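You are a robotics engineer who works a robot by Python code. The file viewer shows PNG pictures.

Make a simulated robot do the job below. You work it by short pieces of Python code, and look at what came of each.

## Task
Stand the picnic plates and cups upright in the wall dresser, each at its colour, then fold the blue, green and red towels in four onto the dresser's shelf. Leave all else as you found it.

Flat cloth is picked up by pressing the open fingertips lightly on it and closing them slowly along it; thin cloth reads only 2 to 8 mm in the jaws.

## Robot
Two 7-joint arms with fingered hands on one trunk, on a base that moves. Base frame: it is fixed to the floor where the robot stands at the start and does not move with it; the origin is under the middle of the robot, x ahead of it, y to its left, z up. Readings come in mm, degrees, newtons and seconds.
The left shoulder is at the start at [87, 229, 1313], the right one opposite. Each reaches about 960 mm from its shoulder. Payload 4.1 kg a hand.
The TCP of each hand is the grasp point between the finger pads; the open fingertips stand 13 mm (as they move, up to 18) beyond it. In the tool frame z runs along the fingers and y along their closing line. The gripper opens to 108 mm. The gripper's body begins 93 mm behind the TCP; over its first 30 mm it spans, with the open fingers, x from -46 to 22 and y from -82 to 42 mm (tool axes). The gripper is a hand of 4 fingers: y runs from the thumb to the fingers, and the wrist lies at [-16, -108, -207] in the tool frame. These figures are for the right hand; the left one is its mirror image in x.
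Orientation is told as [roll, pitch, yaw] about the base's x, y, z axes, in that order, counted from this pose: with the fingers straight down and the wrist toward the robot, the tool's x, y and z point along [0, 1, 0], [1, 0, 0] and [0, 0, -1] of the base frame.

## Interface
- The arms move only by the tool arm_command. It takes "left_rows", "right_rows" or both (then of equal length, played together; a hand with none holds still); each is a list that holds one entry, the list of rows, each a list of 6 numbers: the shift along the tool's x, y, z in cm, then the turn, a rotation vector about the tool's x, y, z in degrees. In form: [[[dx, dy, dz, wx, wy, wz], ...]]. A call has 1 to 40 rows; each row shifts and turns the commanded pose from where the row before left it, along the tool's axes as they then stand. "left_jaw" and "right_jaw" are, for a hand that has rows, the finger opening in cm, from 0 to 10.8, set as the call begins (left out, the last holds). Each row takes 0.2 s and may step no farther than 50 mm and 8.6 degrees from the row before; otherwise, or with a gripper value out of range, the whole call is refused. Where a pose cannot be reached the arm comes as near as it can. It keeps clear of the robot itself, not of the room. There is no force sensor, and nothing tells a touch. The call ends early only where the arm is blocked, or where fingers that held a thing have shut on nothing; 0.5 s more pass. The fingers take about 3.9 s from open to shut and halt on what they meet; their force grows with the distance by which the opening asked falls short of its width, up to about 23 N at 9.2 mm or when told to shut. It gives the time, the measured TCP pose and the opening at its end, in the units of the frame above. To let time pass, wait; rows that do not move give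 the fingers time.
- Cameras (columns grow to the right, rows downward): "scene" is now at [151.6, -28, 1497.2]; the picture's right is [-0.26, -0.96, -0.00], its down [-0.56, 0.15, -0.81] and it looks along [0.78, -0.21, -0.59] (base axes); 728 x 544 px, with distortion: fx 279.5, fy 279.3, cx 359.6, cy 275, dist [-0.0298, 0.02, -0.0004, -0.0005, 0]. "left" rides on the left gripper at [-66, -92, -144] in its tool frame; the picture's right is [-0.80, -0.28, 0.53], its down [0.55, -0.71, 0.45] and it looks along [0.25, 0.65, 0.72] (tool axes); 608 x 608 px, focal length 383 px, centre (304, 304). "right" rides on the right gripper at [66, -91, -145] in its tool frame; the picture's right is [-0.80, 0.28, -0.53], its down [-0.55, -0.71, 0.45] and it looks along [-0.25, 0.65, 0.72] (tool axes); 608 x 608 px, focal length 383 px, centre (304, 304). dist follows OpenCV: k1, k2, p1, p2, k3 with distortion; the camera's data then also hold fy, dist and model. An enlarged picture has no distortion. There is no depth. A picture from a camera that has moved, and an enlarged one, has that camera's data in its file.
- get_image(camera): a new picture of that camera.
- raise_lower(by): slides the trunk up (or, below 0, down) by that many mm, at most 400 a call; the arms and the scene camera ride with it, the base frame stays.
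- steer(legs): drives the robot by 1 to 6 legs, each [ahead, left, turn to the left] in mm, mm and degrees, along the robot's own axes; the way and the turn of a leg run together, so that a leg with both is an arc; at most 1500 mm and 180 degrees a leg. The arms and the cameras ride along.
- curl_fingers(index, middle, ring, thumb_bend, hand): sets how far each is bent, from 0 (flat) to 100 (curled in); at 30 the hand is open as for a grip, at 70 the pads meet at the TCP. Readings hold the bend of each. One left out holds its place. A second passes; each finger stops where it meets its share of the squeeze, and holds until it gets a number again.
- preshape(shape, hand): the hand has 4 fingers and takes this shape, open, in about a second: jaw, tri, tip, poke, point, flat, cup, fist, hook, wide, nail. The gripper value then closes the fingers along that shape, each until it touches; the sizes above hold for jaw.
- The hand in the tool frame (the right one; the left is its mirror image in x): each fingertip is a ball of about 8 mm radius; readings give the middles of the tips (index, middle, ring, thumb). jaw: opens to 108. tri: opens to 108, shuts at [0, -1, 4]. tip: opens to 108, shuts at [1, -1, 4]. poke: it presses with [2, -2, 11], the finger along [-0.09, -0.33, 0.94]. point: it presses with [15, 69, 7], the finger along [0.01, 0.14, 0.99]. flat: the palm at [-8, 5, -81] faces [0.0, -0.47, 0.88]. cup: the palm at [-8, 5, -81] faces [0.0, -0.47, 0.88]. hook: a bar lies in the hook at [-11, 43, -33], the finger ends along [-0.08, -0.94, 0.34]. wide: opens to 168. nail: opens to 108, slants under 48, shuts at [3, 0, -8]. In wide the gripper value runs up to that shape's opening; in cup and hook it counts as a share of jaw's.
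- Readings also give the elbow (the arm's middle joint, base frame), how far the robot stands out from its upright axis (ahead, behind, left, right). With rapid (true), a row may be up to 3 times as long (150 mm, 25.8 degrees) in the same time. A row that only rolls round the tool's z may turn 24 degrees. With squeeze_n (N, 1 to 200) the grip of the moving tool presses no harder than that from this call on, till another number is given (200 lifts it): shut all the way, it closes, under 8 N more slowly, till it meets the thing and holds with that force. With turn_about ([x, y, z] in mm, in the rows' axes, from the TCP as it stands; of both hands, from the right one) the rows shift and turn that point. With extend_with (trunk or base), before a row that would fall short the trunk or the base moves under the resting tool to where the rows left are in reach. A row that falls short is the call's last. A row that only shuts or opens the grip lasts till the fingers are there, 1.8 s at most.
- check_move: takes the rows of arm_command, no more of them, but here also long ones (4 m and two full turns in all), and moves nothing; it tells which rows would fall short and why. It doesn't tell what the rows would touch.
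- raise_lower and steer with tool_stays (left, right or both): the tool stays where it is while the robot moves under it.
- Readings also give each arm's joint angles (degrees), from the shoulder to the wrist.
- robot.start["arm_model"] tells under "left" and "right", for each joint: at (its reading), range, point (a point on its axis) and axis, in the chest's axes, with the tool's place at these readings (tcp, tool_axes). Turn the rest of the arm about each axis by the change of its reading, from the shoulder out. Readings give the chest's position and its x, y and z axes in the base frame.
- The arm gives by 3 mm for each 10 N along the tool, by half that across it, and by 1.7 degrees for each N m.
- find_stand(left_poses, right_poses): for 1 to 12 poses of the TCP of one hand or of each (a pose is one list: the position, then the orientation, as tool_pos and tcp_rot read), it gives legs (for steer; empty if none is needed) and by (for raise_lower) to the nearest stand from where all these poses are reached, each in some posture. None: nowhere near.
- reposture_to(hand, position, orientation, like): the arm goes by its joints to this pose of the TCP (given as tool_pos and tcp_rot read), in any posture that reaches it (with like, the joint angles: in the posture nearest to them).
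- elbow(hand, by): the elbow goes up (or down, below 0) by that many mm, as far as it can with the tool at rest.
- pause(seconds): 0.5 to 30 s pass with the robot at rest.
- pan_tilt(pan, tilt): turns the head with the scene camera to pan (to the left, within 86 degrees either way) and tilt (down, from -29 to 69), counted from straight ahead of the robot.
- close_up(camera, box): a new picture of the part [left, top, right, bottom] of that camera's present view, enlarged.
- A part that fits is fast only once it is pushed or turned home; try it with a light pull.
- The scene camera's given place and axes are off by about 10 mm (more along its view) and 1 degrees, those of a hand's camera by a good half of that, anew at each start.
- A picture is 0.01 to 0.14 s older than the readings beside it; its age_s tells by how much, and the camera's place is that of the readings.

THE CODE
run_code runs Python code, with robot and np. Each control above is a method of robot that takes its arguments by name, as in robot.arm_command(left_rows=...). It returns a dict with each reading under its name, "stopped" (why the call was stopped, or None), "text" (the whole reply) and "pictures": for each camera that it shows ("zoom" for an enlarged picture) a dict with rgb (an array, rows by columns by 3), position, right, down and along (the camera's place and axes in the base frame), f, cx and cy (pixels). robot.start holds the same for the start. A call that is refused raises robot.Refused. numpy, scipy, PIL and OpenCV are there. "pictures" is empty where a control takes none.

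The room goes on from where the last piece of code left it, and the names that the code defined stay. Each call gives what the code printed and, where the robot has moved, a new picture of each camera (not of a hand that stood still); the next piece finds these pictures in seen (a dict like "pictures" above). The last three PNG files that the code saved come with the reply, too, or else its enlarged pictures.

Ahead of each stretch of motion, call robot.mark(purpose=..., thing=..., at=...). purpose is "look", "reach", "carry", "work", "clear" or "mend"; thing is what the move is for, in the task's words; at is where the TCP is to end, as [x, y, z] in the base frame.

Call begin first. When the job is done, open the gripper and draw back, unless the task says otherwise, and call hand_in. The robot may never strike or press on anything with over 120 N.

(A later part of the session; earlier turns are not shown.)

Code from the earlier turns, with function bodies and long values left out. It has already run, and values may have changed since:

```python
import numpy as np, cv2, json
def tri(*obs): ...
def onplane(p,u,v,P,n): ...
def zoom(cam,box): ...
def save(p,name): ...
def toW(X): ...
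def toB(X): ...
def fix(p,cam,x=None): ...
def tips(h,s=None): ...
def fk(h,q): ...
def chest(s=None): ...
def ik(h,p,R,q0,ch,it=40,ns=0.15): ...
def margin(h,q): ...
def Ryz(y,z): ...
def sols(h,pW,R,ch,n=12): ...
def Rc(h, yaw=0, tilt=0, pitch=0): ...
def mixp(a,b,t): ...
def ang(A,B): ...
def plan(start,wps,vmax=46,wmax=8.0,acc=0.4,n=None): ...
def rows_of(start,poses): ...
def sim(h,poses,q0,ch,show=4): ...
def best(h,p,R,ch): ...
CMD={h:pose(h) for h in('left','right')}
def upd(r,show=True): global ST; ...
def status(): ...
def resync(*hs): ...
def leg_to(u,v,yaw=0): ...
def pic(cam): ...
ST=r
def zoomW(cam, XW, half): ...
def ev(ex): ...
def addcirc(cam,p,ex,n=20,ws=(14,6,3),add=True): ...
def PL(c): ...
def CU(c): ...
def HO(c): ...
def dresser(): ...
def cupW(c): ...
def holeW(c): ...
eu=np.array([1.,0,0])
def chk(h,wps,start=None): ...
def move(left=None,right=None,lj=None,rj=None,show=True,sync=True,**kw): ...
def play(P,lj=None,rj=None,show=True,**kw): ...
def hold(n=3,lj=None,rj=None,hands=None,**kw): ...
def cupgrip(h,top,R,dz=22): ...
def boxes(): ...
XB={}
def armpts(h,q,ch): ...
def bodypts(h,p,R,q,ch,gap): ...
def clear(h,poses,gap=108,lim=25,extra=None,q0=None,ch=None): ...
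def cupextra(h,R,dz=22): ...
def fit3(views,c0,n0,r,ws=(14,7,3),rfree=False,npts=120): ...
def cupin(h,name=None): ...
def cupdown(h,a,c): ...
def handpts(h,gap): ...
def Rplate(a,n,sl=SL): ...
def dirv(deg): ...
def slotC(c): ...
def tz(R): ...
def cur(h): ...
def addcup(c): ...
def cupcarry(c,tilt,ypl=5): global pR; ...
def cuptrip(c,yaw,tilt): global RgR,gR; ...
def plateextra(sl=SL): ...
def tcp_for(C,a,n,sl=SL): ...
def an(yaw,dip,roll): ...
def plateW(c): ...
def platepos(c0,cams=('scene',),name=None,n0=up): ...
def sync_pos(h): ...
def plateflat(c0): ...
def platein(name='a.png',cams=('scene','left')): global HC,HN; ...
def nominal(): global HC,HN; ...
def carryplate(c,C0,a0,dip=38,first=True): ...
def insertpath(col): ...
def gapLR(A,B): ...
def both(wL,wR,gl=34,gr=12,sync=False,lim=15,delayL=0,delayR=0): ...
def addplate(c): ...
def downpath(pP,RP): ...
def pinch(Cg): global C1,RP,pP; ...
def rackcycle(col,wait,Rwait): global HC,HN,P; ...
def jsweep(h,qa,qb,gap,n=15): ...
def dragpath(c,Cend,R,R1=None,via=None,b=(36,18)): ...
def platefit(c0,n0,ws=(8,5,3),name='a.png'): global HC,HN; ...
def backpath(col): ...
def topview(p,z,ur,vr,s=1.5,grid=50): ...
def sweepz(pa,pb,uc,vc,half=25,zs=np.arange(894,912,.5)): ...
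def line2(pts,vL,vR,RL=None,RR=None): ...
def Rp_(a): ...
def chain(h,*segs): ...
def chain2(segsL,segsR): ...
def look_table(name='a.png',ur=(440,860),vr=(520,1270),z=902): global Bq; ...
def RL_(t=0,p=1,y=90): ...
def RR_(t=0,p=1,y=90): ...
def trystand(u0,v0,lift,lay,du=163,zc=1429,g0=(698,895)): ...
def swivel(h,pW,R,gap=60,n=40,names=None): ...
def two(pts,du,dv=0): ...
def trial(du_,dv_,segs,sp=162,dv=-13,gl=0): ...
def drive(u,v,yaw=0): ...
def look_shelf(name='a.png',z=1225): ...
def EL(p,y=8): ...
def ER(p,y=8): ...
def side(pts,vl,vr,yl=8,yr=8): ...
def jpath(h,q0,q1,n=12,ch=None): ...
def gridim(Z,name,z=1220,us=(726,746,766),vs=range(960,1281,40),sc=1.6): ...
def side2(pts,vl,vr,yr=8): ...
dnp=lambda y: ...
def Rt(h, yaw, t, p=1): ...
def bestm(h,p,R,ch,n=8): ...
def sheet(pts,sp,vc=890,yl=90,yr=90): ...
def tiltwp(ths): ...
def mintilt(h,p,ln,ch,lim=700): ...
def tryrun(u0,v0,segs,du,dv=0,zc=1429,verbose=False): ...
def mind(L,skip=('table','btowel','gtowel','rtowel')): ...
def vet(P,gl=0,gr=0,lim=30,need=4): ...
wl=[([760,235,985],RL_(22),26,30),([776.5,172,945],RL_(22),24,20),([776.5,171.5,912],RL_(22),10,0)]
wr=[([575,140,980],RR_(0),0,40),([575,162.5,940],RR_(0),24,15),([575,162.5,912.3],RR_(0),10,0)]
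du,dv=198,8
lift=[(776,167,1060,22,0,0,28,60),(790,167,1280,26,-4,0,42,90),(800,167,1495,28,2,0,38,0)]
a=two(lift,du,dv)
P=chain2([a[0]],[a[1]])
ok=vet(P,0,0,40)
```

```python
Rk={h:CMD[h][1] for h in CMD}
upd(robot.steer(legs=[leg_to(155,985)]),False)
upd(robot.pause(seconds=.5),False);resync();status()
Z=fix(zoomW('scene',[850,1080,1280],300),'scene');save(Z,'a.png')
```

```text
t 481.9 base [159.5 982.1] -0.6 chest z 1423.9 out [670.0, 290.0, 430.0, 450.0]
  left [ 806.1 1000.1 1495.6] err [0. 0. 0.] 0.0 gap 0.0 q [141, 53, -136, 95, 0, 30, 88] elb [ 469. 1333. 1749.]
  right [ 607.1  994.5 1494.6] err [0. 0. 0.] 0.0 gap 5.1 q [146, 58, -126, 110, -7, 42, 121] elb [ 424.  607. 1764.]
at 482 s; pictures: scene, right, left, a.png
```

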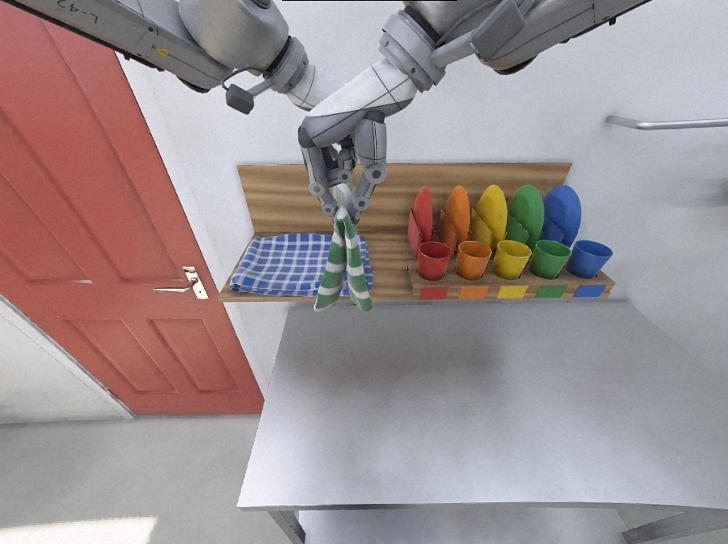

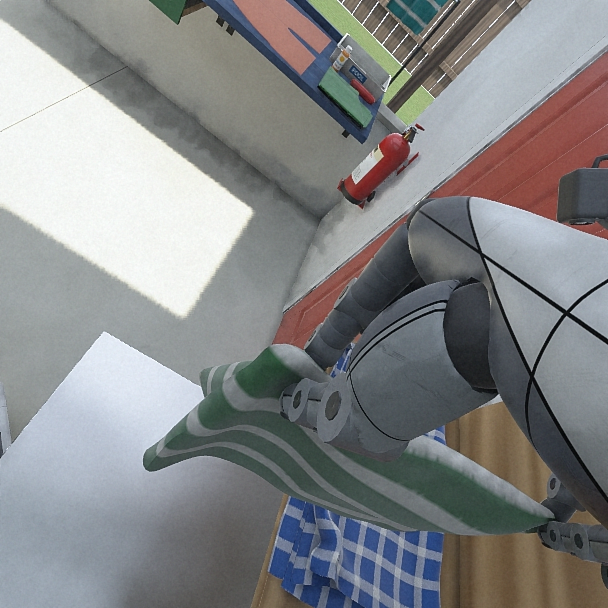

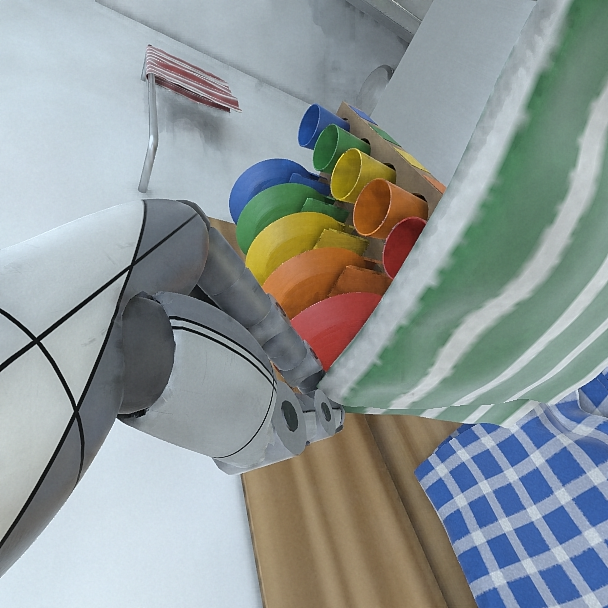

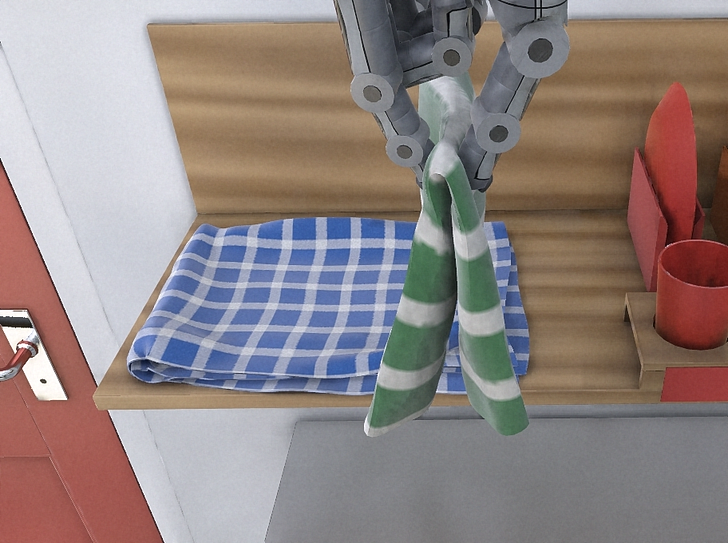

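```python
PR=fix(pic('right'),'right');PL=fix(pic('left'),'left')
for nm,o in dict(minus=((Z,520,434),(PR,148,469)),plus=((Z,368,435),(PR,203,385))).items():
    X,e=tri(*o);print(nm,toW(X).round(),e)
ZL=fix(zoom('left',[408,408,608,608]),'left');ZS=fix(zoomW('scene',[900,1080,1240],170),'scene');save(ZL,'a.png');save(ZS,'b.png')
```

```text
minus [ 585.  962. 1356.] [1.0, 1.0]
plus [ 594. 1039. 1345.] [3.4, 3.4]
at 483 s; pictures: a.png, b.png
```

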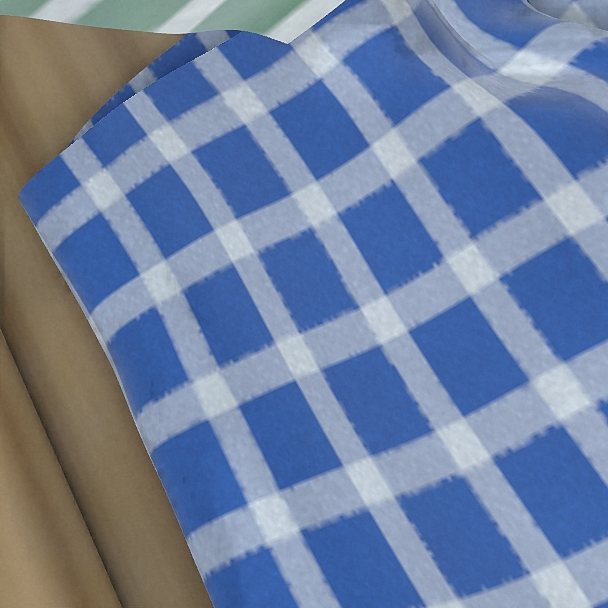

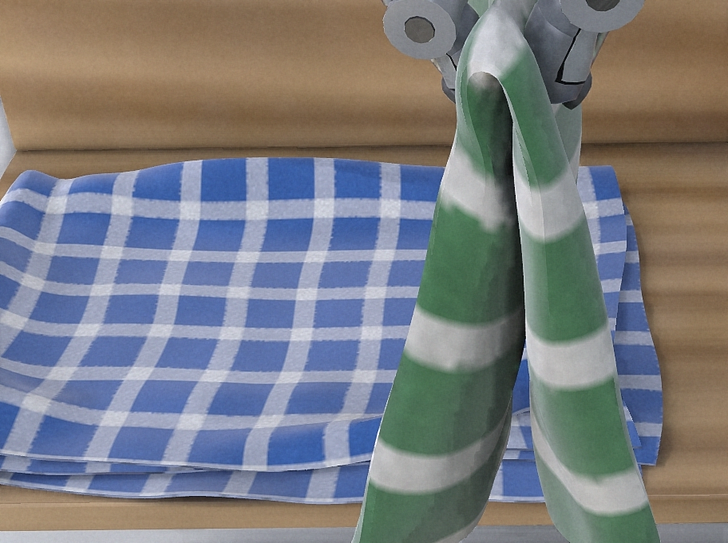

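```python
def two3(pts,du,dv=0,dz=0):
    a,b=two(pts,du,dv)
    return [([w[0][0],w[0][1],w[0][2]+dz],)+w[1:] for w in a],b
du,dv=198,3
lay=[(900,998,1460,28,8,0,30,50),(996,1000,1412,30,12,0,22,15),(996,1022,1378,30,12,0,14,12),(996,1068,1374,29,11,2,18,25),(996,1125,1345,28,9,4,20,30),(996,1172,1297,27,7,7,20,25),(996,1203,1262,26,5,10,14,0)]
a=two3(lay,du,dv,10);P=chain2([a[0]],[a[1]]);ok=vet(P,0,0,30)
if ok:
    robot.mark(purpose='carry',thing='green towel',at=toB([996,1204,1272]).tolist())
    play(P)
    look_table('a.png',(730,1080),(840,1320),1240)
```

```text
left rows 25 near: {'btowel': (0, 'row', 24, 'part', 0)} margin 12 ikerr 0 qend [ 84.  49. -98.  41. -13.  60.  62.]
right rows 25 near: {'btowel': (-8, 'row', 24, 'part', 0), 'shelf': (28, 'row', 24, 'part', 0)} margin 22 ikerr 0 qend [ 112.   10. -116.   51.  -22.   48.  125.]
hands apart (52, 1, (np.int64(20), np.int64(11)))
reach ok
rows 25
t 489.2 base [159.5 982.1] -0.6 chest z 1423.8 out [860.0, 290.0, 500.0, 310.0]
  left [ 996.3 1205.1 1271.2] err [ 0.3  0.6 -0.8] 0.2 gap 0.0 q [92, 51, -118, 49, 7, 55, 54] elb [ 591. 1394. 1498.]
  right [ 798.5 1203.  1261.3] err [ 0.5  1.5 -0.7] 0.2 gap 5.1 q [117, 10, -125, 56, -9, 43, 119] elb [ 590.  868. 1580.]
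at 489 s; pictures: scene, right, left, a.png
```

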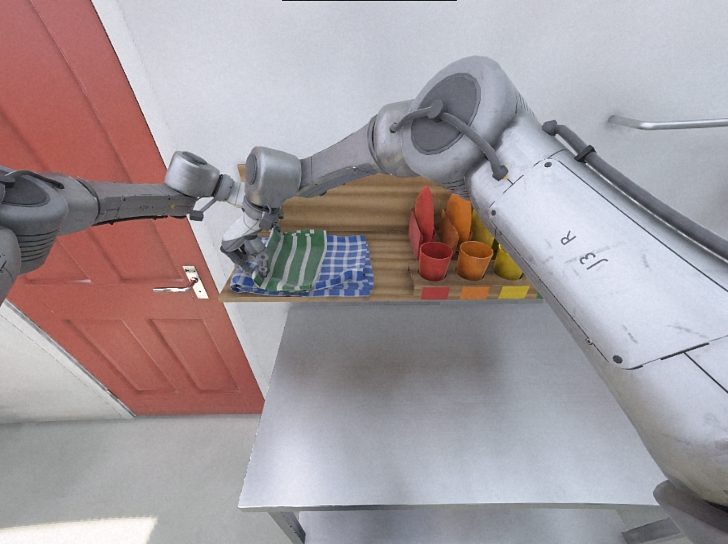

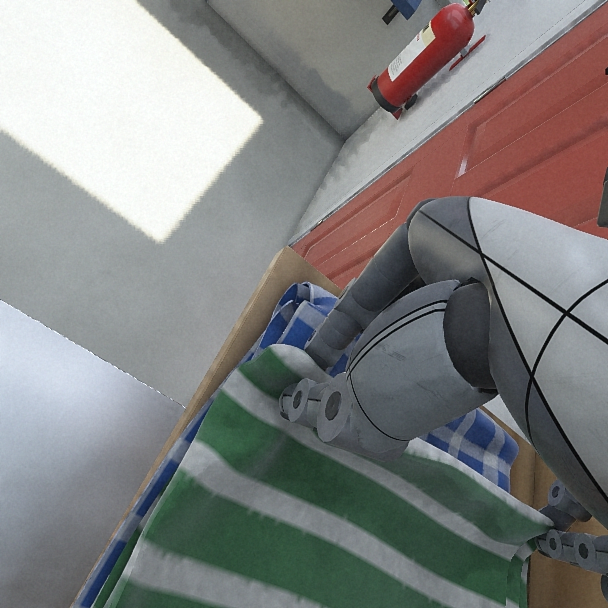

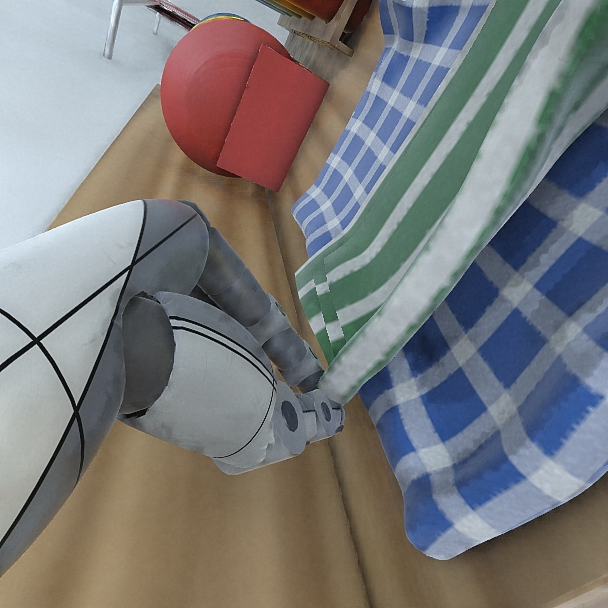

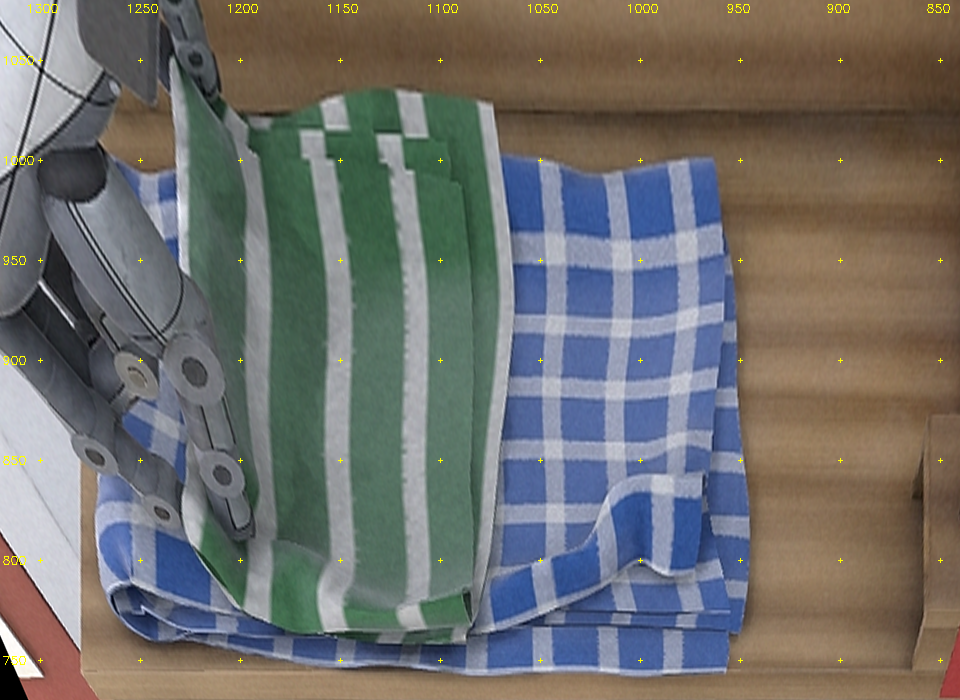

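```python
XB['gstack']=([770,1060,1220],[1015,1230,1272])
rel=[(996,1232,1262,26,5,10,4.5,5),(990,1236,1315,26,5,8,20,20)]
a=two3(rel,du,dv,10)
wl=a[0]+[([930,1240,1440],RL_(28,1,70),0,80),([800,1150,1590],EL(25,10),0,0)]
wr=a[1]+[([745,1150,1440],RR_(12,1,75),0,80),([745,930,1540],RR_(16,10,35),0,100),([800,720,1590],ER(25,10),0,0)]
P=chain2([a[0],wl[2:]],[a[1],wr[2:]]);XB.pop('gstack');ok=vet(P,50,50,40)
# the same path, continued to the rail as it will stand to the robot at v=-30
sh=982+30
nx=[[([970,-55+sh,1565],EL(5,0),24,20),([968,-55+sh,1520],EL(5,0),12,0)],[([970,-300+sh,1565],ER(5,0),24,20),([968,-300+sh,1520],ER(5,0),12,0)]]
Pq=chain2([a[0],wl[2:],nx[0]],[a[1],wr[2:],nx[1]]);vet(Pq,44,44,30)
```

```text
left rows 26 near: {'shelf': (37, 'row', 0, 'part', 12), 'back': (34, 'row', 5, 'part', 8), 'btowel': (-1, 'row', 0, 'part', 12)} margin 1 ikerr 385 qend [ 169.   55. -146.  115.  -16.    5.  171.]
right rows 26 near: {'shelf': (24, 'row', 5, 'part', 0), 'btowel': (-8, 'row', 0, 'part', 0)} margin 1 ikerr 386 qend [ 169.   68. -146.  108.  -42.   11.  171.]
hands apart (62, 9, (np.int64(20), np.int64(11)))
left hand would fall short: row 23, 24, 25, 26 (row 23: joint 6, 7 at its end (1 is at the shoulder); short by 10.0 mm and 3.0 degrees; another posture of the arm reaches the last pose; with extend_with the robot looks for a place from which the rows are in reach)
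right hand would fall short: row 20, 21, 22, 23, 25 (row 20: joint 3, 7 at its end (1 is at the shoulder); short by 22.0 mm and 4.0 degrees; another posture of the arm reaches the last pose; with extend_with the robot looks for a place from which the rows are in reach)
left fingertips at the last pose, as now bent (base frame): [[1131.0, 825.0, 1587.0], [1109.0, 850.0, 1646.0], [1113.0, 868.0, 1652.0], [1122.0, 833.0, 1581.0]]
right fingertips at the last pose, as now bent (base frame): [[996.0, 423.0, 1590.0], [959.0, 418.0, 1646.0], [951.0, 401.0, 1652.0], [981.0, 424.0, 1584.0]]
left rows 41 near: {'btowel': (0, 'row', 5, 'part', 12)} margin 1 ikerr 417 qend [ 142.   17. -146.   53.   -5.   41.  171.]
right rows 41 near: {'shelf': (24, 'row', 0, 'part', 0), 'btowel': (-8, 'row', 0, 'part', 0)} margin 1 ikerr 411 qend [ 133.   48. -146.   55.  -25.   44.  171.]
hands apart (41, 38, (np.int64(20), np.int64(20)))
left hand would fall short: row 12, 13, 14, 15, 16, 17, 18, 19, 20, 21 (row 12: joint 6, 7 at its end (1 is at the shoulder); short by 10.0 mm and 3.0 degrees; another posture of the arm reaches the last pose; with extend_with the robot looks for a place from which the rows are in reach)
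right hand would fall short: row 11, 12, 13, 14, 15, 16, 17, 18, 19, 20, 21 (row 11: joint 3, 7 at its end (1 is at the shoulder); short by 67.0 mm and 10.0 degrees; another posture of the arm reaches the last pose; with extend_with the robot looks for a place from which the rows are in reach)
left fingertips at the last pose, as now bent (base frame): [[1226.0, 588.0, 1517.0], [1221.0, 601.0, 1582.0], [1225.0, 619.0, 1590.0], [1215.0, 594.0, 1514.0]]
right fingertips at the last pose, as now bent (base frame): [[1152.0, 360.0, 1518.0], [1135.0, 354.0, 1583.0], [1127.0, 338.0, 1591.0], [1136.0, 364.0, 1518.0]]
at 489 s; pictures: scene
```

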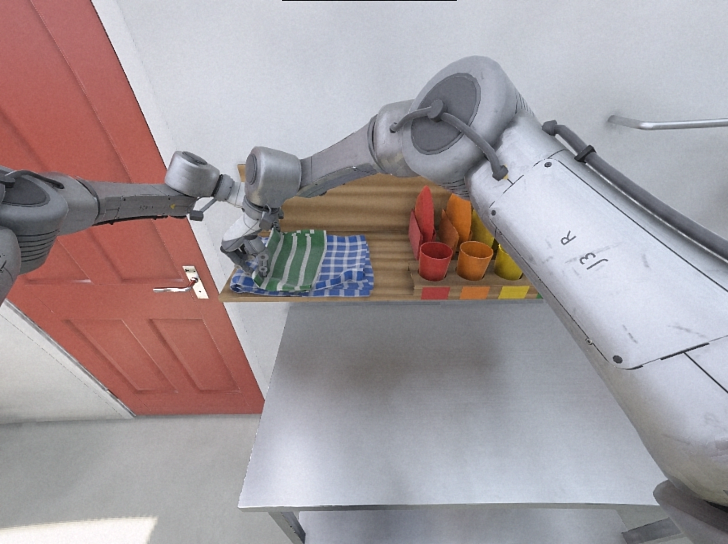

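```python
import itertools
def follow(h,Pp,q0=None,ch=None):
    q=np.array(ST[h+'_joint angles'] if q0 is None else q0,float);ch=ch or chest();mm=99;me=0;st=0
    for p,R in Pp:
        q1,e,_=ik(h,p,R,q,ch,8,.04);st=max(st,abs(q1-q).max());q=q1;mm=min(mm,margin(h,q));me=max(me,e)
    return q,mm,me,st
res={}
for i,h in enumerate(('left','right')):
    out=[];P0=chain(h,a[i]);q0=follow(h,P0)[0]
    for t,p,y in itertools.product((20,40,60),(20,40,60),(90,70)):
        via=([900,1230,1440],RL_(t,p,y),0,60) if h=='left' else ([735,1080,1440],RR_(t,p,y),0,60)
        end=([800,1150,1590],EL(25,10),0,0) if h=='left' else ([800,720,1590],ER(25,10),0,0)
        Pp=plan(P0[-1],[via,end]);q,mm,me,st=follow(h,Pp,q0)
        r=robot.check_move(**{h+'_rows':[rows_of(CMD[h],(P0[::3]+Pp+plan(Pp[-1],nx[i])[1::2])[-40:])]})
        out.append((t,p,y,len(Pp),q.round().astype(int).tolist(),round(mm),round(me),round(st),'every row' in r['text'] and 'short' not in r['text']))
    print(h)
    for o in out: print('  ',o)
```

```text
left
   (20, 20, 90, 15, [169, 55, -146, 115, -16, 4, 171], 1, 386, 18, False)
   (20, 20, 70, 13, [169, 55, -146, 115, -16, 5, 171], 1, 385, 18, False)
   (20, 40, 90, 16, [169, 55, -146, 115, -16, 5, 171], 1, 385, 18, True)
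   (20, 40, 70, 15, [160, 68, -141, 122, 69, -34, 87], 1, 140, 27, True)
   (20, 60, 90, 19, [160, 68, -141, 122, 69, -34, 86], 1, 96, 23, True)
   (20, 60, 70, 18, [113, 76, -76, 122, 68, -68, 72], 19, 0, 14, True)
   (40, 20, 90, 16, [169, 55, -146, 115, -16, 5, 171], 1, 385, 19, True)
   (40, 20, 70, 14, [159, 69, -139, 122, 69, -35, 86], 1, 80, 25, True)
   (40, 40, 90, 17, [160, 68, -141, 122, 69, -34, 87], 1, 200, 29, True)
   (40, 40, 70, 17, [121, 77, -87, 122, 68, -63, 74], 19, 0, 12, True)
   (40, 60, 90, 20, [141, 76, -113, 122, 70, -51, 79], 20, 0, 17, True)
   (40, 60, 70, 20, [95, 70, -52, 121, 64, -81, 66], 18, 0, 14, True)
   (60, 20, 90, 18, [158, 70, -137, 122, 69, -37, 85], 1, 36, 18, True)
   (60, 20, 70, 17, [114, 76, -78, 122, 68, -67, 72], 18, 0, 11, True)
   (60, 40, 90, 19, [137, 77, -108, 122, 69, -53, 78], 19, 0, 14, True)
   (60, 40, 70, 19, [95, 70, -52, 121, 64, -81, 66], 17, 0, 13, True)
   (60, 60, 90, 22, [114, 76, -77, 122, 68, -67, 72], 18, 0, 13, True)
   (60, 60, 70, 22, [88, 64, -41, 121, 61, -89, 63], 17, 0, 15, True)
right
   (20, 20, 90, 17, [169, 68, -146, 108, -42, 10, 171], 1, 388, 13, False)
   (20, 20, 70, 16, [169, 66, -146, 125, 70, -6, 83], 1, 400, 23, True)
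   (20, 40, 90, 19, [169, 70, -146, 108, -36, 13, 171], 1, 401, 23, True)
   (20, 40, 70, 18, [158, 81, -140, 119, 76, -34, 67], 1, 6, 19, True)
   (20, 60, 90, 22, [158, 81, -139, 119, 76, -34, 67], 1, 3, 17, True)
   (20, 60, 70, 21, [129, 88, -101, 120, 74, -51, 61], 13, 0, 17, True)
   (40, 20, 90, 18, [160, 80, -143, 119, 76, -33, 68], 1, 308, 27, True)
   (40, 20, 70, 17, [158, 81, -140, 119, 76, -34, 67], 1, 35, 23, True)
   (40, 40, 90, 21, [157, 81, -139, 119, 76, -35, 67], 1, 42, 24, True)
   (40, 40, 70, 20, [143, 86, -119, 120, 75, -44, 63], 14, 0, 17, True)
   (40, 60, 90, 24, [143, 86, -119, 120, 75, -44, 63], 17, 0, 16, True)
   (40, 60, 70, 23, [120, 88, -89, 120, 74, -55, 60], 12, 0, 16, True)
   (60, 20, 90, 21, [157, 81, -138, 120, 76, -35, 67], 1, 17, 17, True)
   (60, 20, 70, 20, [157, 81, -139, 119, 76, -35, 67], 3, 0, 17, True)
   (60, 40, 90, 23, [149, 84, -126, 120, 75, -41, 65], 13, 0, 15, True)
   (60, 40, 70, 23, [131, 88, -103, 120, 74, -50, 62], 11, 0, 15, True)
   (60, 60, 90, 26, [130, 88, -102, 120, 74, -50, 61], 14, 0, 15, True)
   (60, 60, 70, 26, [112, 87, -79, 120, 74, -58, 59], 11, 0, 15, True)
at 489 s; pictures: scene
```

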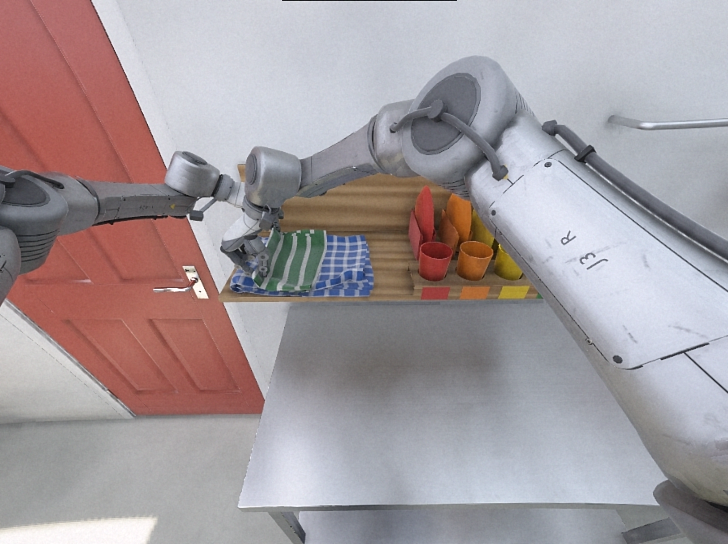

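```python
wl=[([900,1230,1440],RL_(40,40,70),0,60),([800,1150,1590],EL(25,10),0,0)]
wr=[([735,1080,1440],RR_(40,40,70),0,60),([800,720,1590],ER(25,10),0,0)]
P=chain2([a[0],wl],[a[1],wr]);ok=vet(P,50,50,40)
if ok:
    robot.mark(purpose='clear',thing='green towel',at=toB([800,1150,1590]).tolist())
    play(P,lj=48,rj=48)
    look_table('a.png',(730,1080),(840,1320),1240)
```

```text
left rows 30 near: {'shelf': (37, 'row', 0, 'part', 12), 'back': (34, 'row', 5, 'part', 8), 'btowel': (-1, 'row', 0, 'part', 12)} margin 19 ikerr 0 qend [120.  77. -86. 122.  68. -63.  74.]
right rows 30 near: {'shelf': (24, 'row', 5, 'part', 0), 'btowel': (-8, 'row', 0, 'part', 0)} margin 14 ikerr 0 qend [ 143.   86. -119.  120.   75.  -44.   63.]
hands apart (62, 9, (np.int64(20), np.int64(11)))
reach ok
rows 30
t 496.5 base [159.5 982.1] -0.6 chest z 1424.2 out [680.0, 290.0, 580.0, 600.0]
  left [ 799.9 1150.2 1588.9] err [-0.1  0.2 -1.1] 0.4 gap 47.2 q [101, 74, -61, 122, 66, -75, 68] elb [ 482. 1487. 1597.]
  right [ 799.6  720.3 1590.2] err [-0.4  0.3  0.2] 0.2 gap 49.1 q [145, 85, -121, 120, 74, -43, 65] elb [ 344.  464. 1688.]
at 497 s; pictures: scene, right, left, a.png
```

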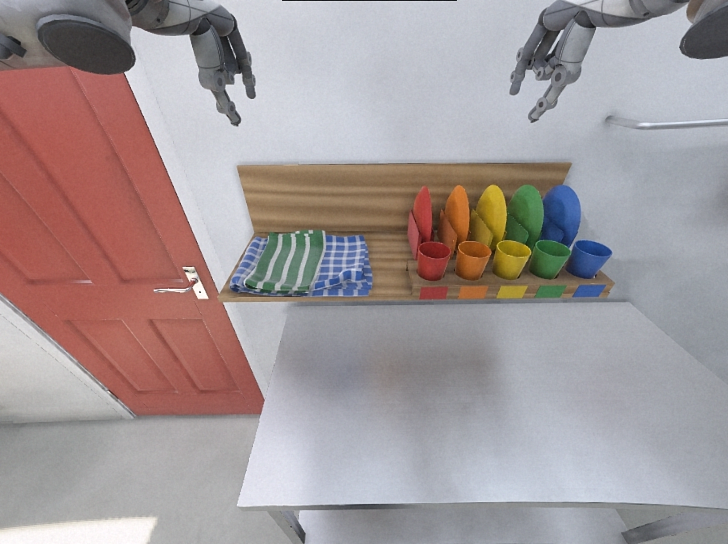

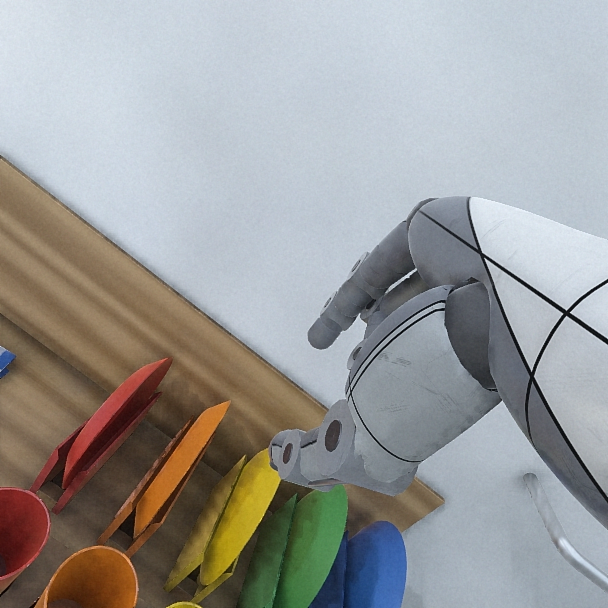

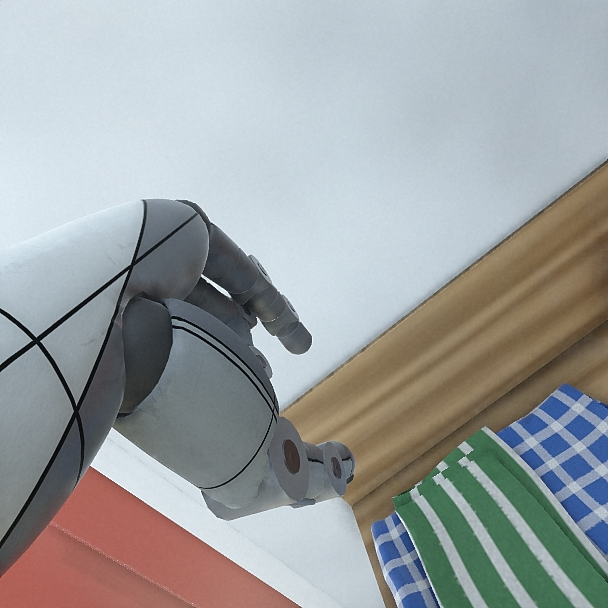

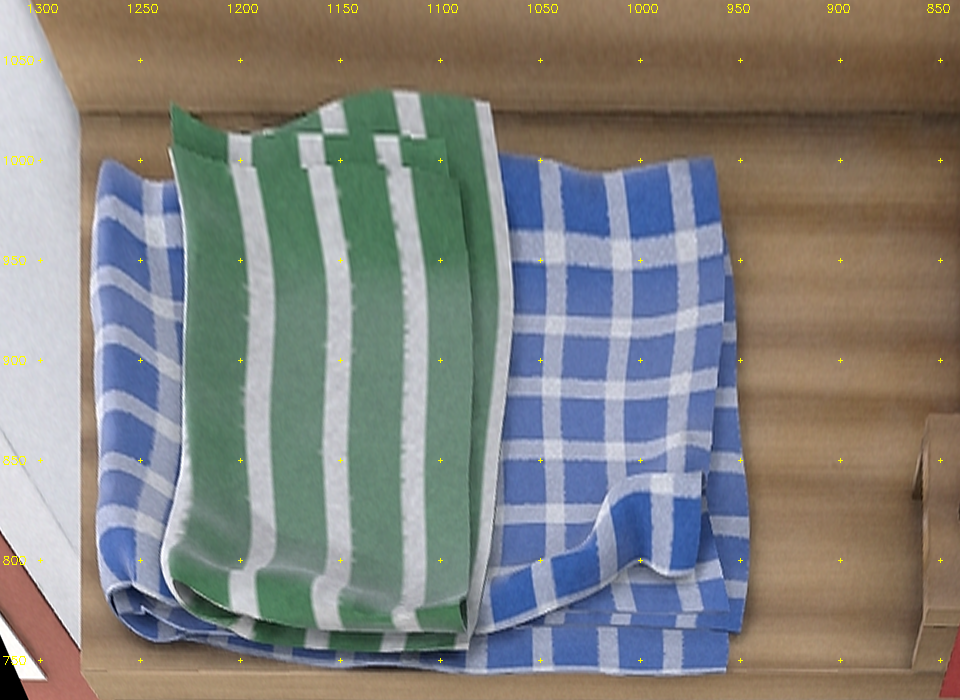

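```python
robot.mark(purpose='reach',thing='red towel',at=toB([968,-57,1520]).tolist())
upd(robot.steer(legs=[leg_to(155,-10)]),False)
upd(robot.pause(seconds=.5),False);resync();status()
ZS=fix(zoomW('scene',[970,-180,1410],250),'scene');ZR=fix(pic('right'),'right');ZL=fix(pic('left'),'left');save(ZS,'a.png')
```

```text
t 502.4 base [145.3 -17.3] -0.7 chest z 1424.2 out [680.0, 290.0, 580.0, 600.0]
  left [ 785.8  146.2 1589.7] err [0. 0. 0.] 0.0 gap 47.2 q [101, 74, -61, 122, 66, -75, 68] elb [ 468.  483. 1597.]
  right [ 785.2 -283.8 1590.2] err [0. 0. 0.] 0.0 gap 49.1 q [145, 85, -121, 120, 74, -43, 65] elb [ 329. -540. 1688.]
at 502 s; pictures: scene, right, left, a.png
```

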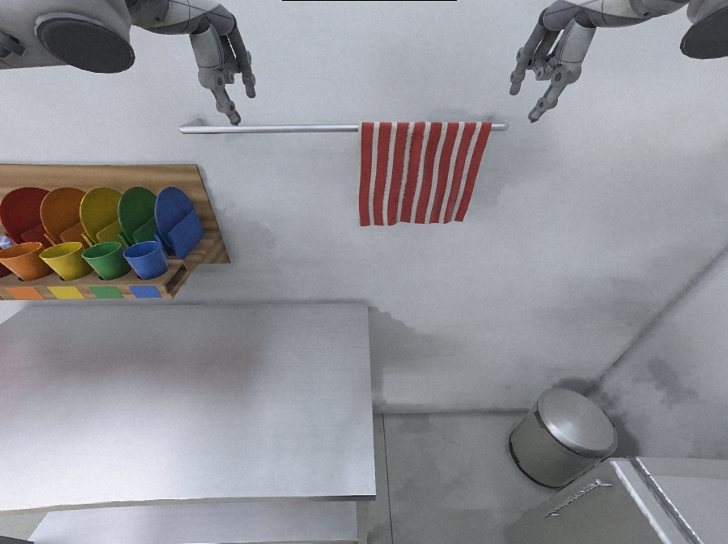

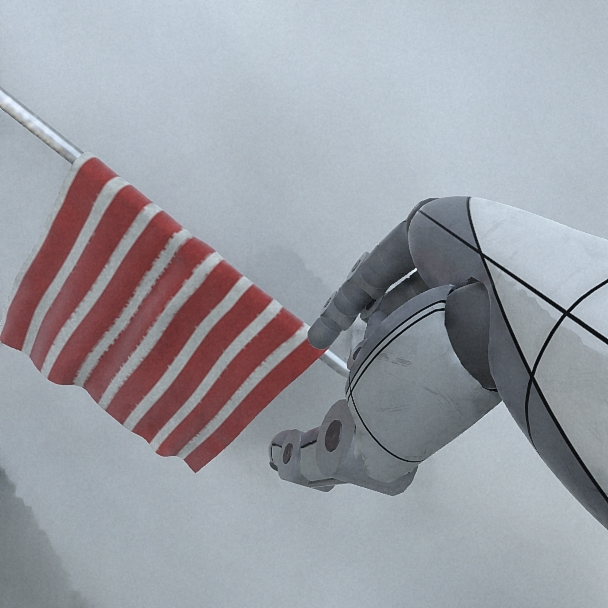

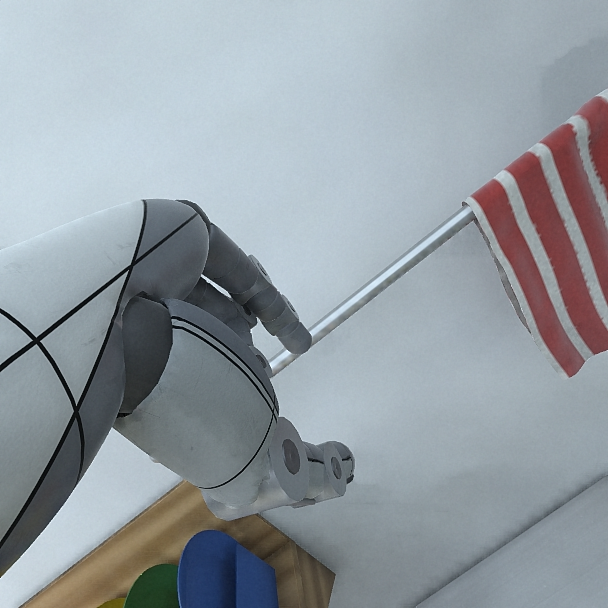

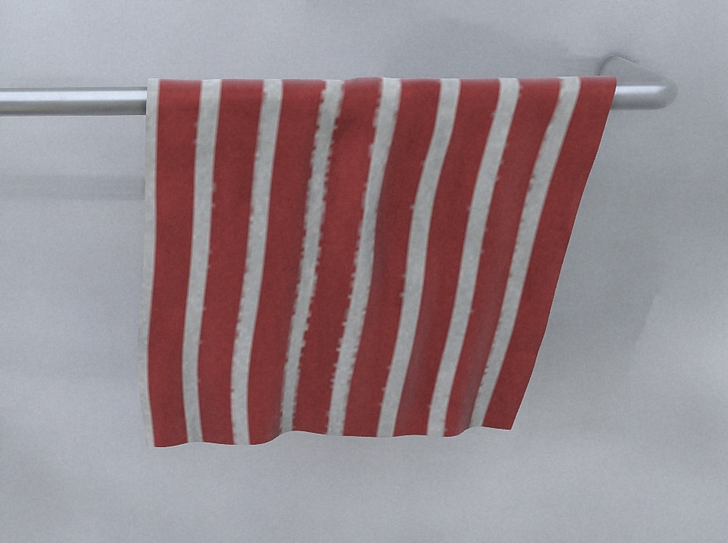

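```python
for nm,o in dict(TL=((ZS,148,79),(ZL,464,201)),TLr=((ZS,148,79),(ZR,85,151)),BL=((ZS,152,446),(ZL,569,378)),BR=((ZS,511,429),(ZR,196,473))).items():
    X,e=tri(*o);print(nm,toW(X).round(1),e)
print('top right',toW(onplane(ZS,616,77,toB([967,0,0]),toB(eu))).round(1))
XB.pop('rtowel',None)
gl,gr=-57,-297
for s in (25,-25): print(s,toW(Rc('left',0,s,5)@np.array([16,-108,-207])).round())
```

```text
TL [ 967.   -31.4 1532.6] [0.2, 0.2]
TLr [ 961.8  -31.7 1532.5] [0.9, 0.9]
BL [ 955.3  -32.3 1285.8] [0.4, 0.4]
BR [ 958.4 -306.  1294.6] [0.5, 0.5]
top right [ 967.  -321.  1530.9]
25 [-123.  102.  171.]
-25 [-125.  -73.  184.]
at 502 s; pictures: none, as the robot has not moved
```

```python
gl,gr=-57,-296
TL_=lambda p:Rc('left',0,22,p)
def sideR(pts,sp):
    return [([u,v+sp/2,z],TL_(p),s,b) for u,v,z,p,s,b in pts],[([u,v-sp/2,z],ER(max(p-3,0),0),s,b) for u,v,z,p,s,b in pts]
wl=[([930,-20,1600],Rc('left',3,18,12),0,50),([968,gl,1565],TL_(4),24,20),([968,gl,1521],TL_(4),12,0)]
wr=[([930,gr,1600],ER(10,3),0,50),([968,gr,1565],ER(1,0),24,20),([968,gr,1521],ER(1,0),12,0)]
vc=(gl+gr)/2
off=sideR([(958,vc,1580,9,12,20),(885,vc,1650,22,28,50),(795,vc,1680,30,26,30),(790,vc+40,1600,24,26,50),(812,40,1400,14,42,80),(812,110,1200,14,36,30)],254)
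layR=sideR([(806,110,1143,14,18,15),(752,110,1112,16,26,35),(688,110,1055,19,28,40),(622,110,980,22,26,35),(578,110,923,25,18,0)],261)
Pq=chain2([wl,off[0],layR[0]],[wr,off[1],layR[1]]);ok=vet(Pq,20,20,25,need=-12)
P=chain2([wl],[wr]);ok=vet(P,44,44,25,need=-3) and ok
```

```text
left rows 59 near: {'rail': (-8, 'row', 11, 'part', 0), 'table': (5, 'row', 58, 'part', 12)} margin 18 ikerr 0 qend [-23.  39. -27. 108. -39.  -9.  88.]
right rows 59 near: {'rail': (-8, 'row', 11, 'part', 8), 'table': (7, 'row', 58, 'part', 12)} margin 17 ikerr 0 qend [  36.   23. -103.  108.  -27.  -96.  111.]
hands apart (100, 12, (np.int64(20), np.int64(20)))
reach ok
left rows 13 near: {'rail': (4, 'row', 12, 'part', 0)} margin 24 ikerr 0 qend [103.  31. -64.  63.  75. -69.  64.]
right rows 13 near: {'rail': (4, 'row', 12, 'part', 8)} margin 26 ikerr 0 qend [113.  52. -92.  61.  97. -67.  33.]
hands apart (100, 12, (np.int64(20), np.int64(20)))
reach ok
at 502 s; pictures: scene
```

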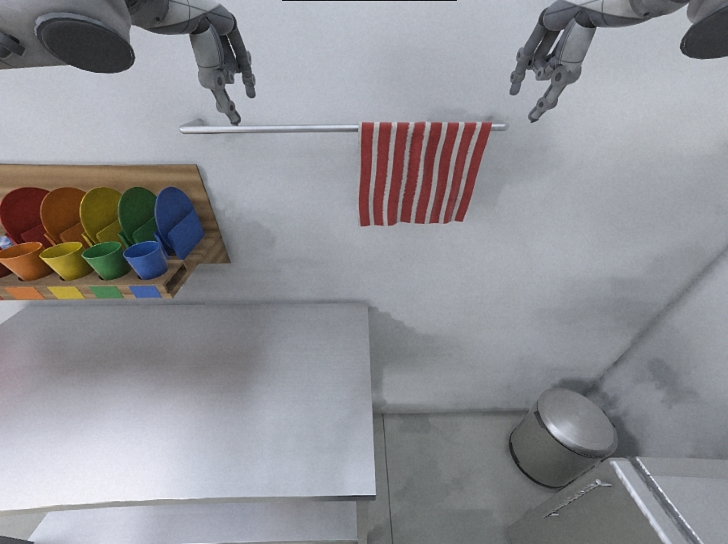

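```python
robot.mark(purpose='reach',thing='red towel',at=toB([968,gl,1521]).tolist())
play(P,lj=44,rj=44,show=False)
hold(5,lj=0,rj=0,squeeze_n=4,show=False)
T={h:toW(np.array(tips(h)))[[0,3]] for h in('left','right')};print(T)
uc={h:float(np.clip(T[h][:,0].mean(),964,972)) for h in T}
zs=[1524,1527,1530,1533,1535.5,1538,1540.5,1543,1545.5,1548,1552]
P={'left':[(toB([uc['left'],gl,z]),TL_(4)) for z in zs],'right':[(toB([uc['right'],gr,z]),ER(1,0)) for z in zs]}
play(P,squeeze_n=4)
save(zoomW('scene',[970,-180,1430],220),'a.png')
```

```text
{'left': array([[ 982.6,  -59.9, 1516.2],
       [ 951.9,  -58.7, 1517. ]]), 'right': array([[ 984. , -295.7, 1516.6],
       [ 950. , -297.8, 1517.8]])}
rows 11
t 512.5 base [145.3 -17.3] -0.7 chest z 1424.0 out [870.0, 290.0, 340.0, 430.0]
  left [ 967.7  -56.9 1551.4] err [ 0.5  0.1 -0.6] 0.4 gap 6.2 q [106, 32, -63, 61, 77, -71, 63] elb [ 599.  235. 1585.]
  right [ 966.9 -296.2 1552.5] err [-0.1 -0.2  0.5] 0.3 gap 7.0 q [124, 49, -110, 57, 113, -62, 28] elb [ 517. -371. 1682.]
at 513 s; pictures: scene, right, left, a.png
```

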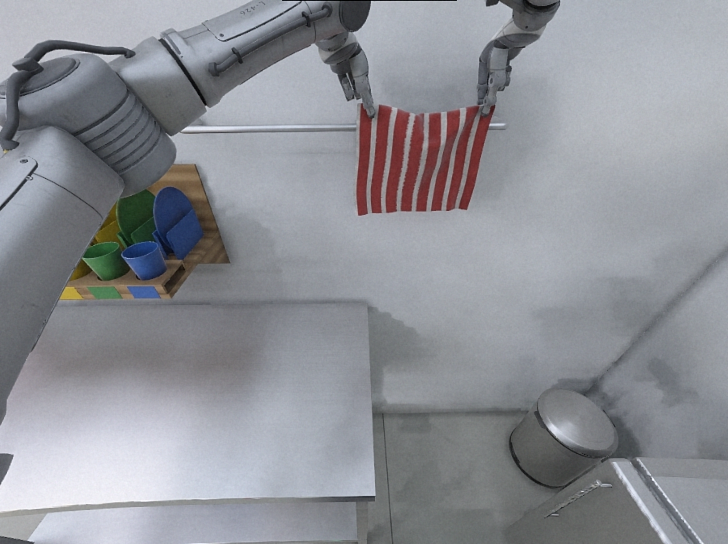

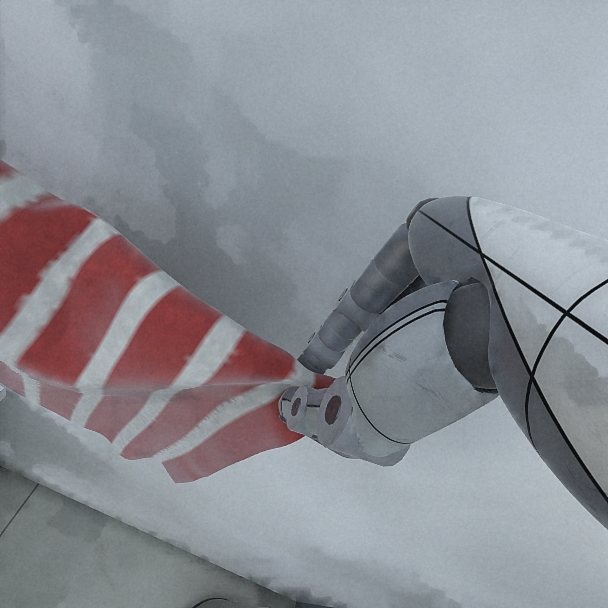

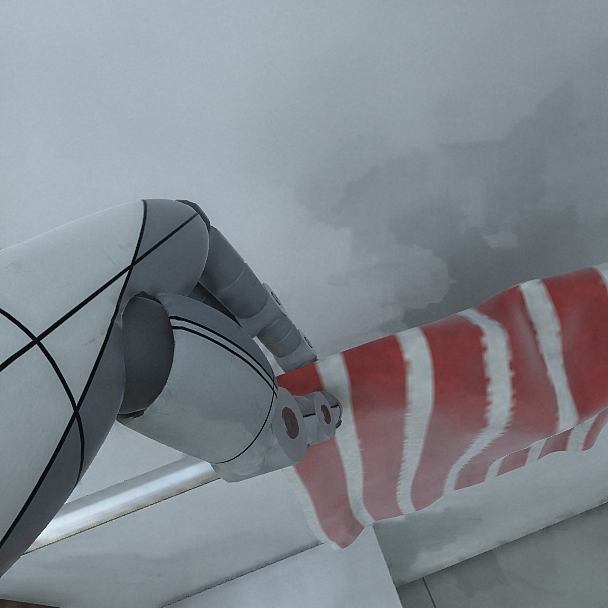

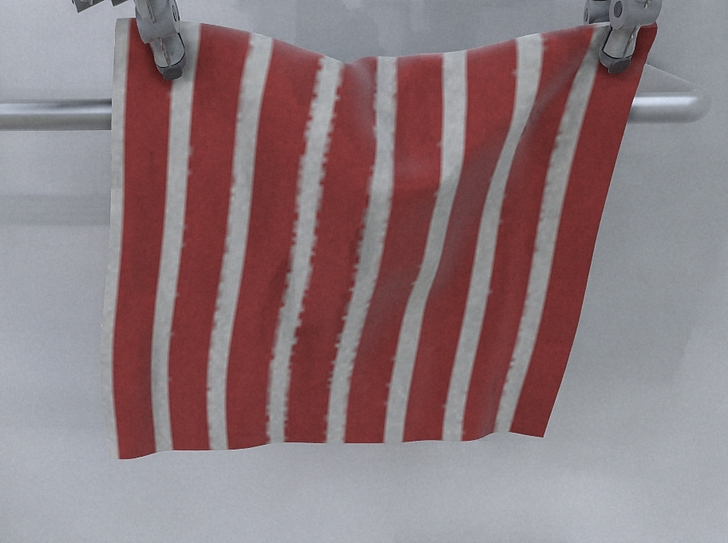

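```python
off=sideR([(958,vc,1580,9,12,20),(885,vc,1650,22,28,50),(795,vc,1680,30,26,30),(790,vc+50,1600,24,28,50),(812,70,1410,14,40,80),(812,114,1260,14,30,40),(812,114,1175,14,18,0)],250)
layR=sideR([(806,114,1143,14,14,15),(752,114,1112,16,26,35),(688,114,1055,19,28,40),(622,114,980,22,26,35),(578,114,923,25,18,0)],256)
P=chain2([off[0],layR[0]],[off[1],layR[1]]);ok=vet(P,0,0,25)
if ok:
    robot.mark(purpose='carry',thing='red towel',at=toB([578,242,923]).tolist())
    play(P,lj=0,rj=0,squeeze_n=23)
    look_table('a.png',(500,880),(-100,360),902)
```

```text
left rows 47 near: {'rail': (11, 'row', 0, 'part', 8), 'table': (9, 'row', 46, 'part', 12)} margin 18 ikerr 0 qend [-23.  39. -26. 108. -38.  -9.  86.]
right rows 47 near: {'rail': (17, 'row', 0, 'part', 0), 'table': (11, 'row', 46, 'part', 12)} margin 15 ikerr 0 qend [  38.   22. -105.  108.  -25.  -98.  113.]
hands apart (103, 0, (np.int64(20), np.int64(20)))
reach ok
rows 47
t 523.9 base [145.3 -17.3] -0.7 chest z 1424.8 out [490.0, 290.0, 560.0, 350.0]
  left [578.4 242.1 923.1] err [0.4 0.1 0.1] 0.3 gap 0.8 q [-22, 42, -28, 106, -54, -9, 106] elb [ 109.  461. 1147.]
  right [579.1 -13.2 923. ] err [1.1 0.8 0. ] 0.4 gap 0.0 q [58, 17, -125, 110, -8, -104, 136] elb [ 543. -302. 1216.]
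at 524 s; pictures: scene, right, left, a.png
```

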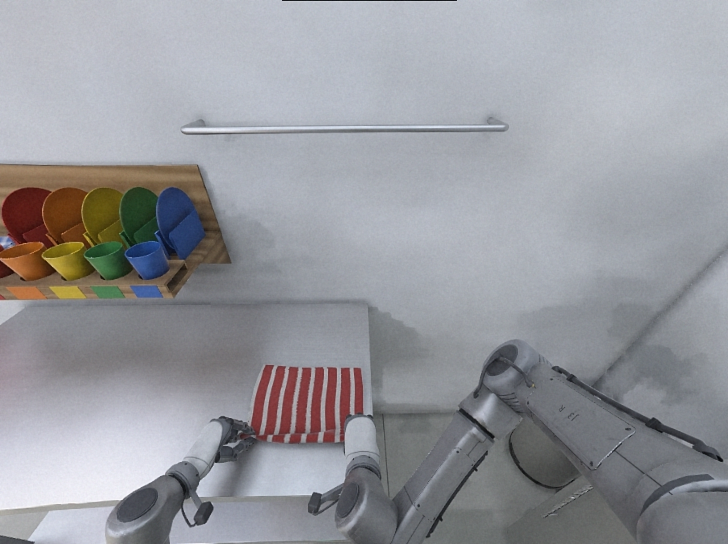

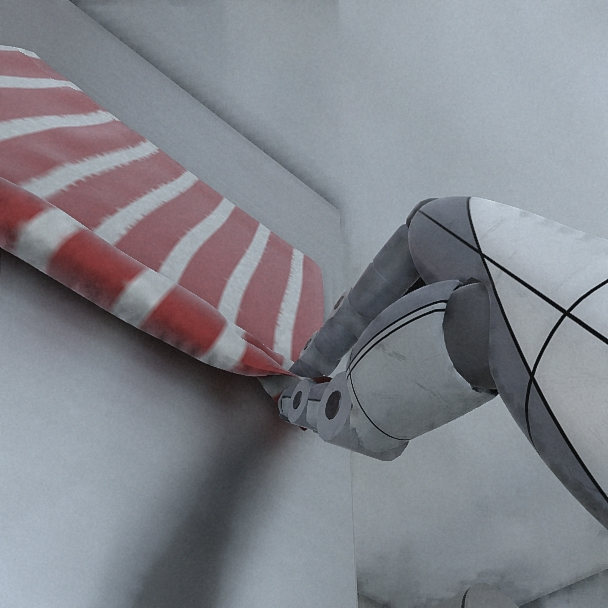

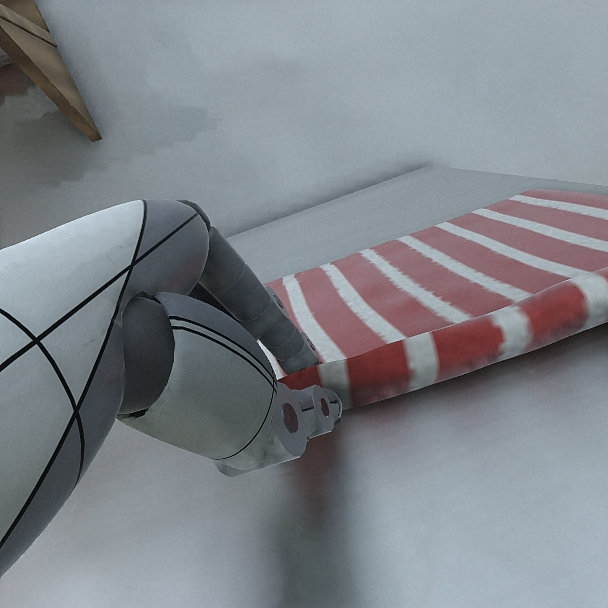

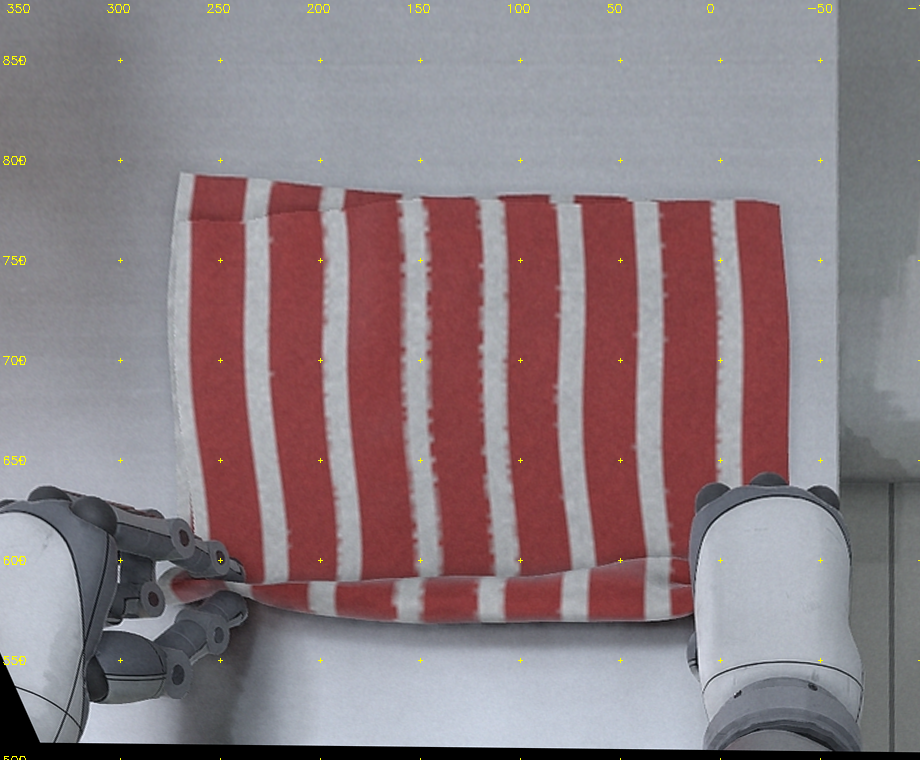

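```python
upR=sideR([(604,114,990,36,26,35),(690,114,1098,55,32,45),(786,114,1172,70,24,0)],256)
layR=sideR([(784,114,1132,70,14,12),(745,114,1100,68,20,30),(682,114,1046,56,28,40),(620,114,978,38,26,35),(578,114,923,25,18,0)],256)
P=chain2([upR[0],layR[0]],[upR[1],layR[1]]);ok=vet(P,0,0,25)
if ok:
    robot.mark(purpose='mend',thing='red towel',at=toB([578,242,923]).tolist())
    play(P)
    look_table('a.png',(500,880),(-100,360),902)
```

```text
left rows 31 near: {'table': (9, 'row', 30, 'part', 12)} margin 31 ikerr 0 qend [-23.  39. -27. 108. -41.  -9.  89.]
right rows 31 near: {'table': (11, 'row', 30, 'part', 12)} margin 4 ikerr 0 qend [ 12.  19. -78. 104. -43. -80.  87.]
hands apart (117, 30, (np.int64(20), np.int64(20)))
reach ok
rows 31
t 530.6 base [145.3 -17.3] -0.6 chest z 1424.4 out [460.0, 290.0, 570.0, 410.0]
  left [579.4 241.9 922.7] err [ 1.4 -0.1 -0.3] 0.3 gap 0.4 q [-21, 43, -28, 105, -61, -8, 114] elb [ 114.  466. 1149.]
  right [579.4 -13.2 922.4] err [ 1.4  0.8 -0.6] 0.2 gap 0.0 q [31, 22, -98, 106, -31, -94, 106] elb [ 418. -363. 1113.]
at 531 s; pictures: scene, a.png
```

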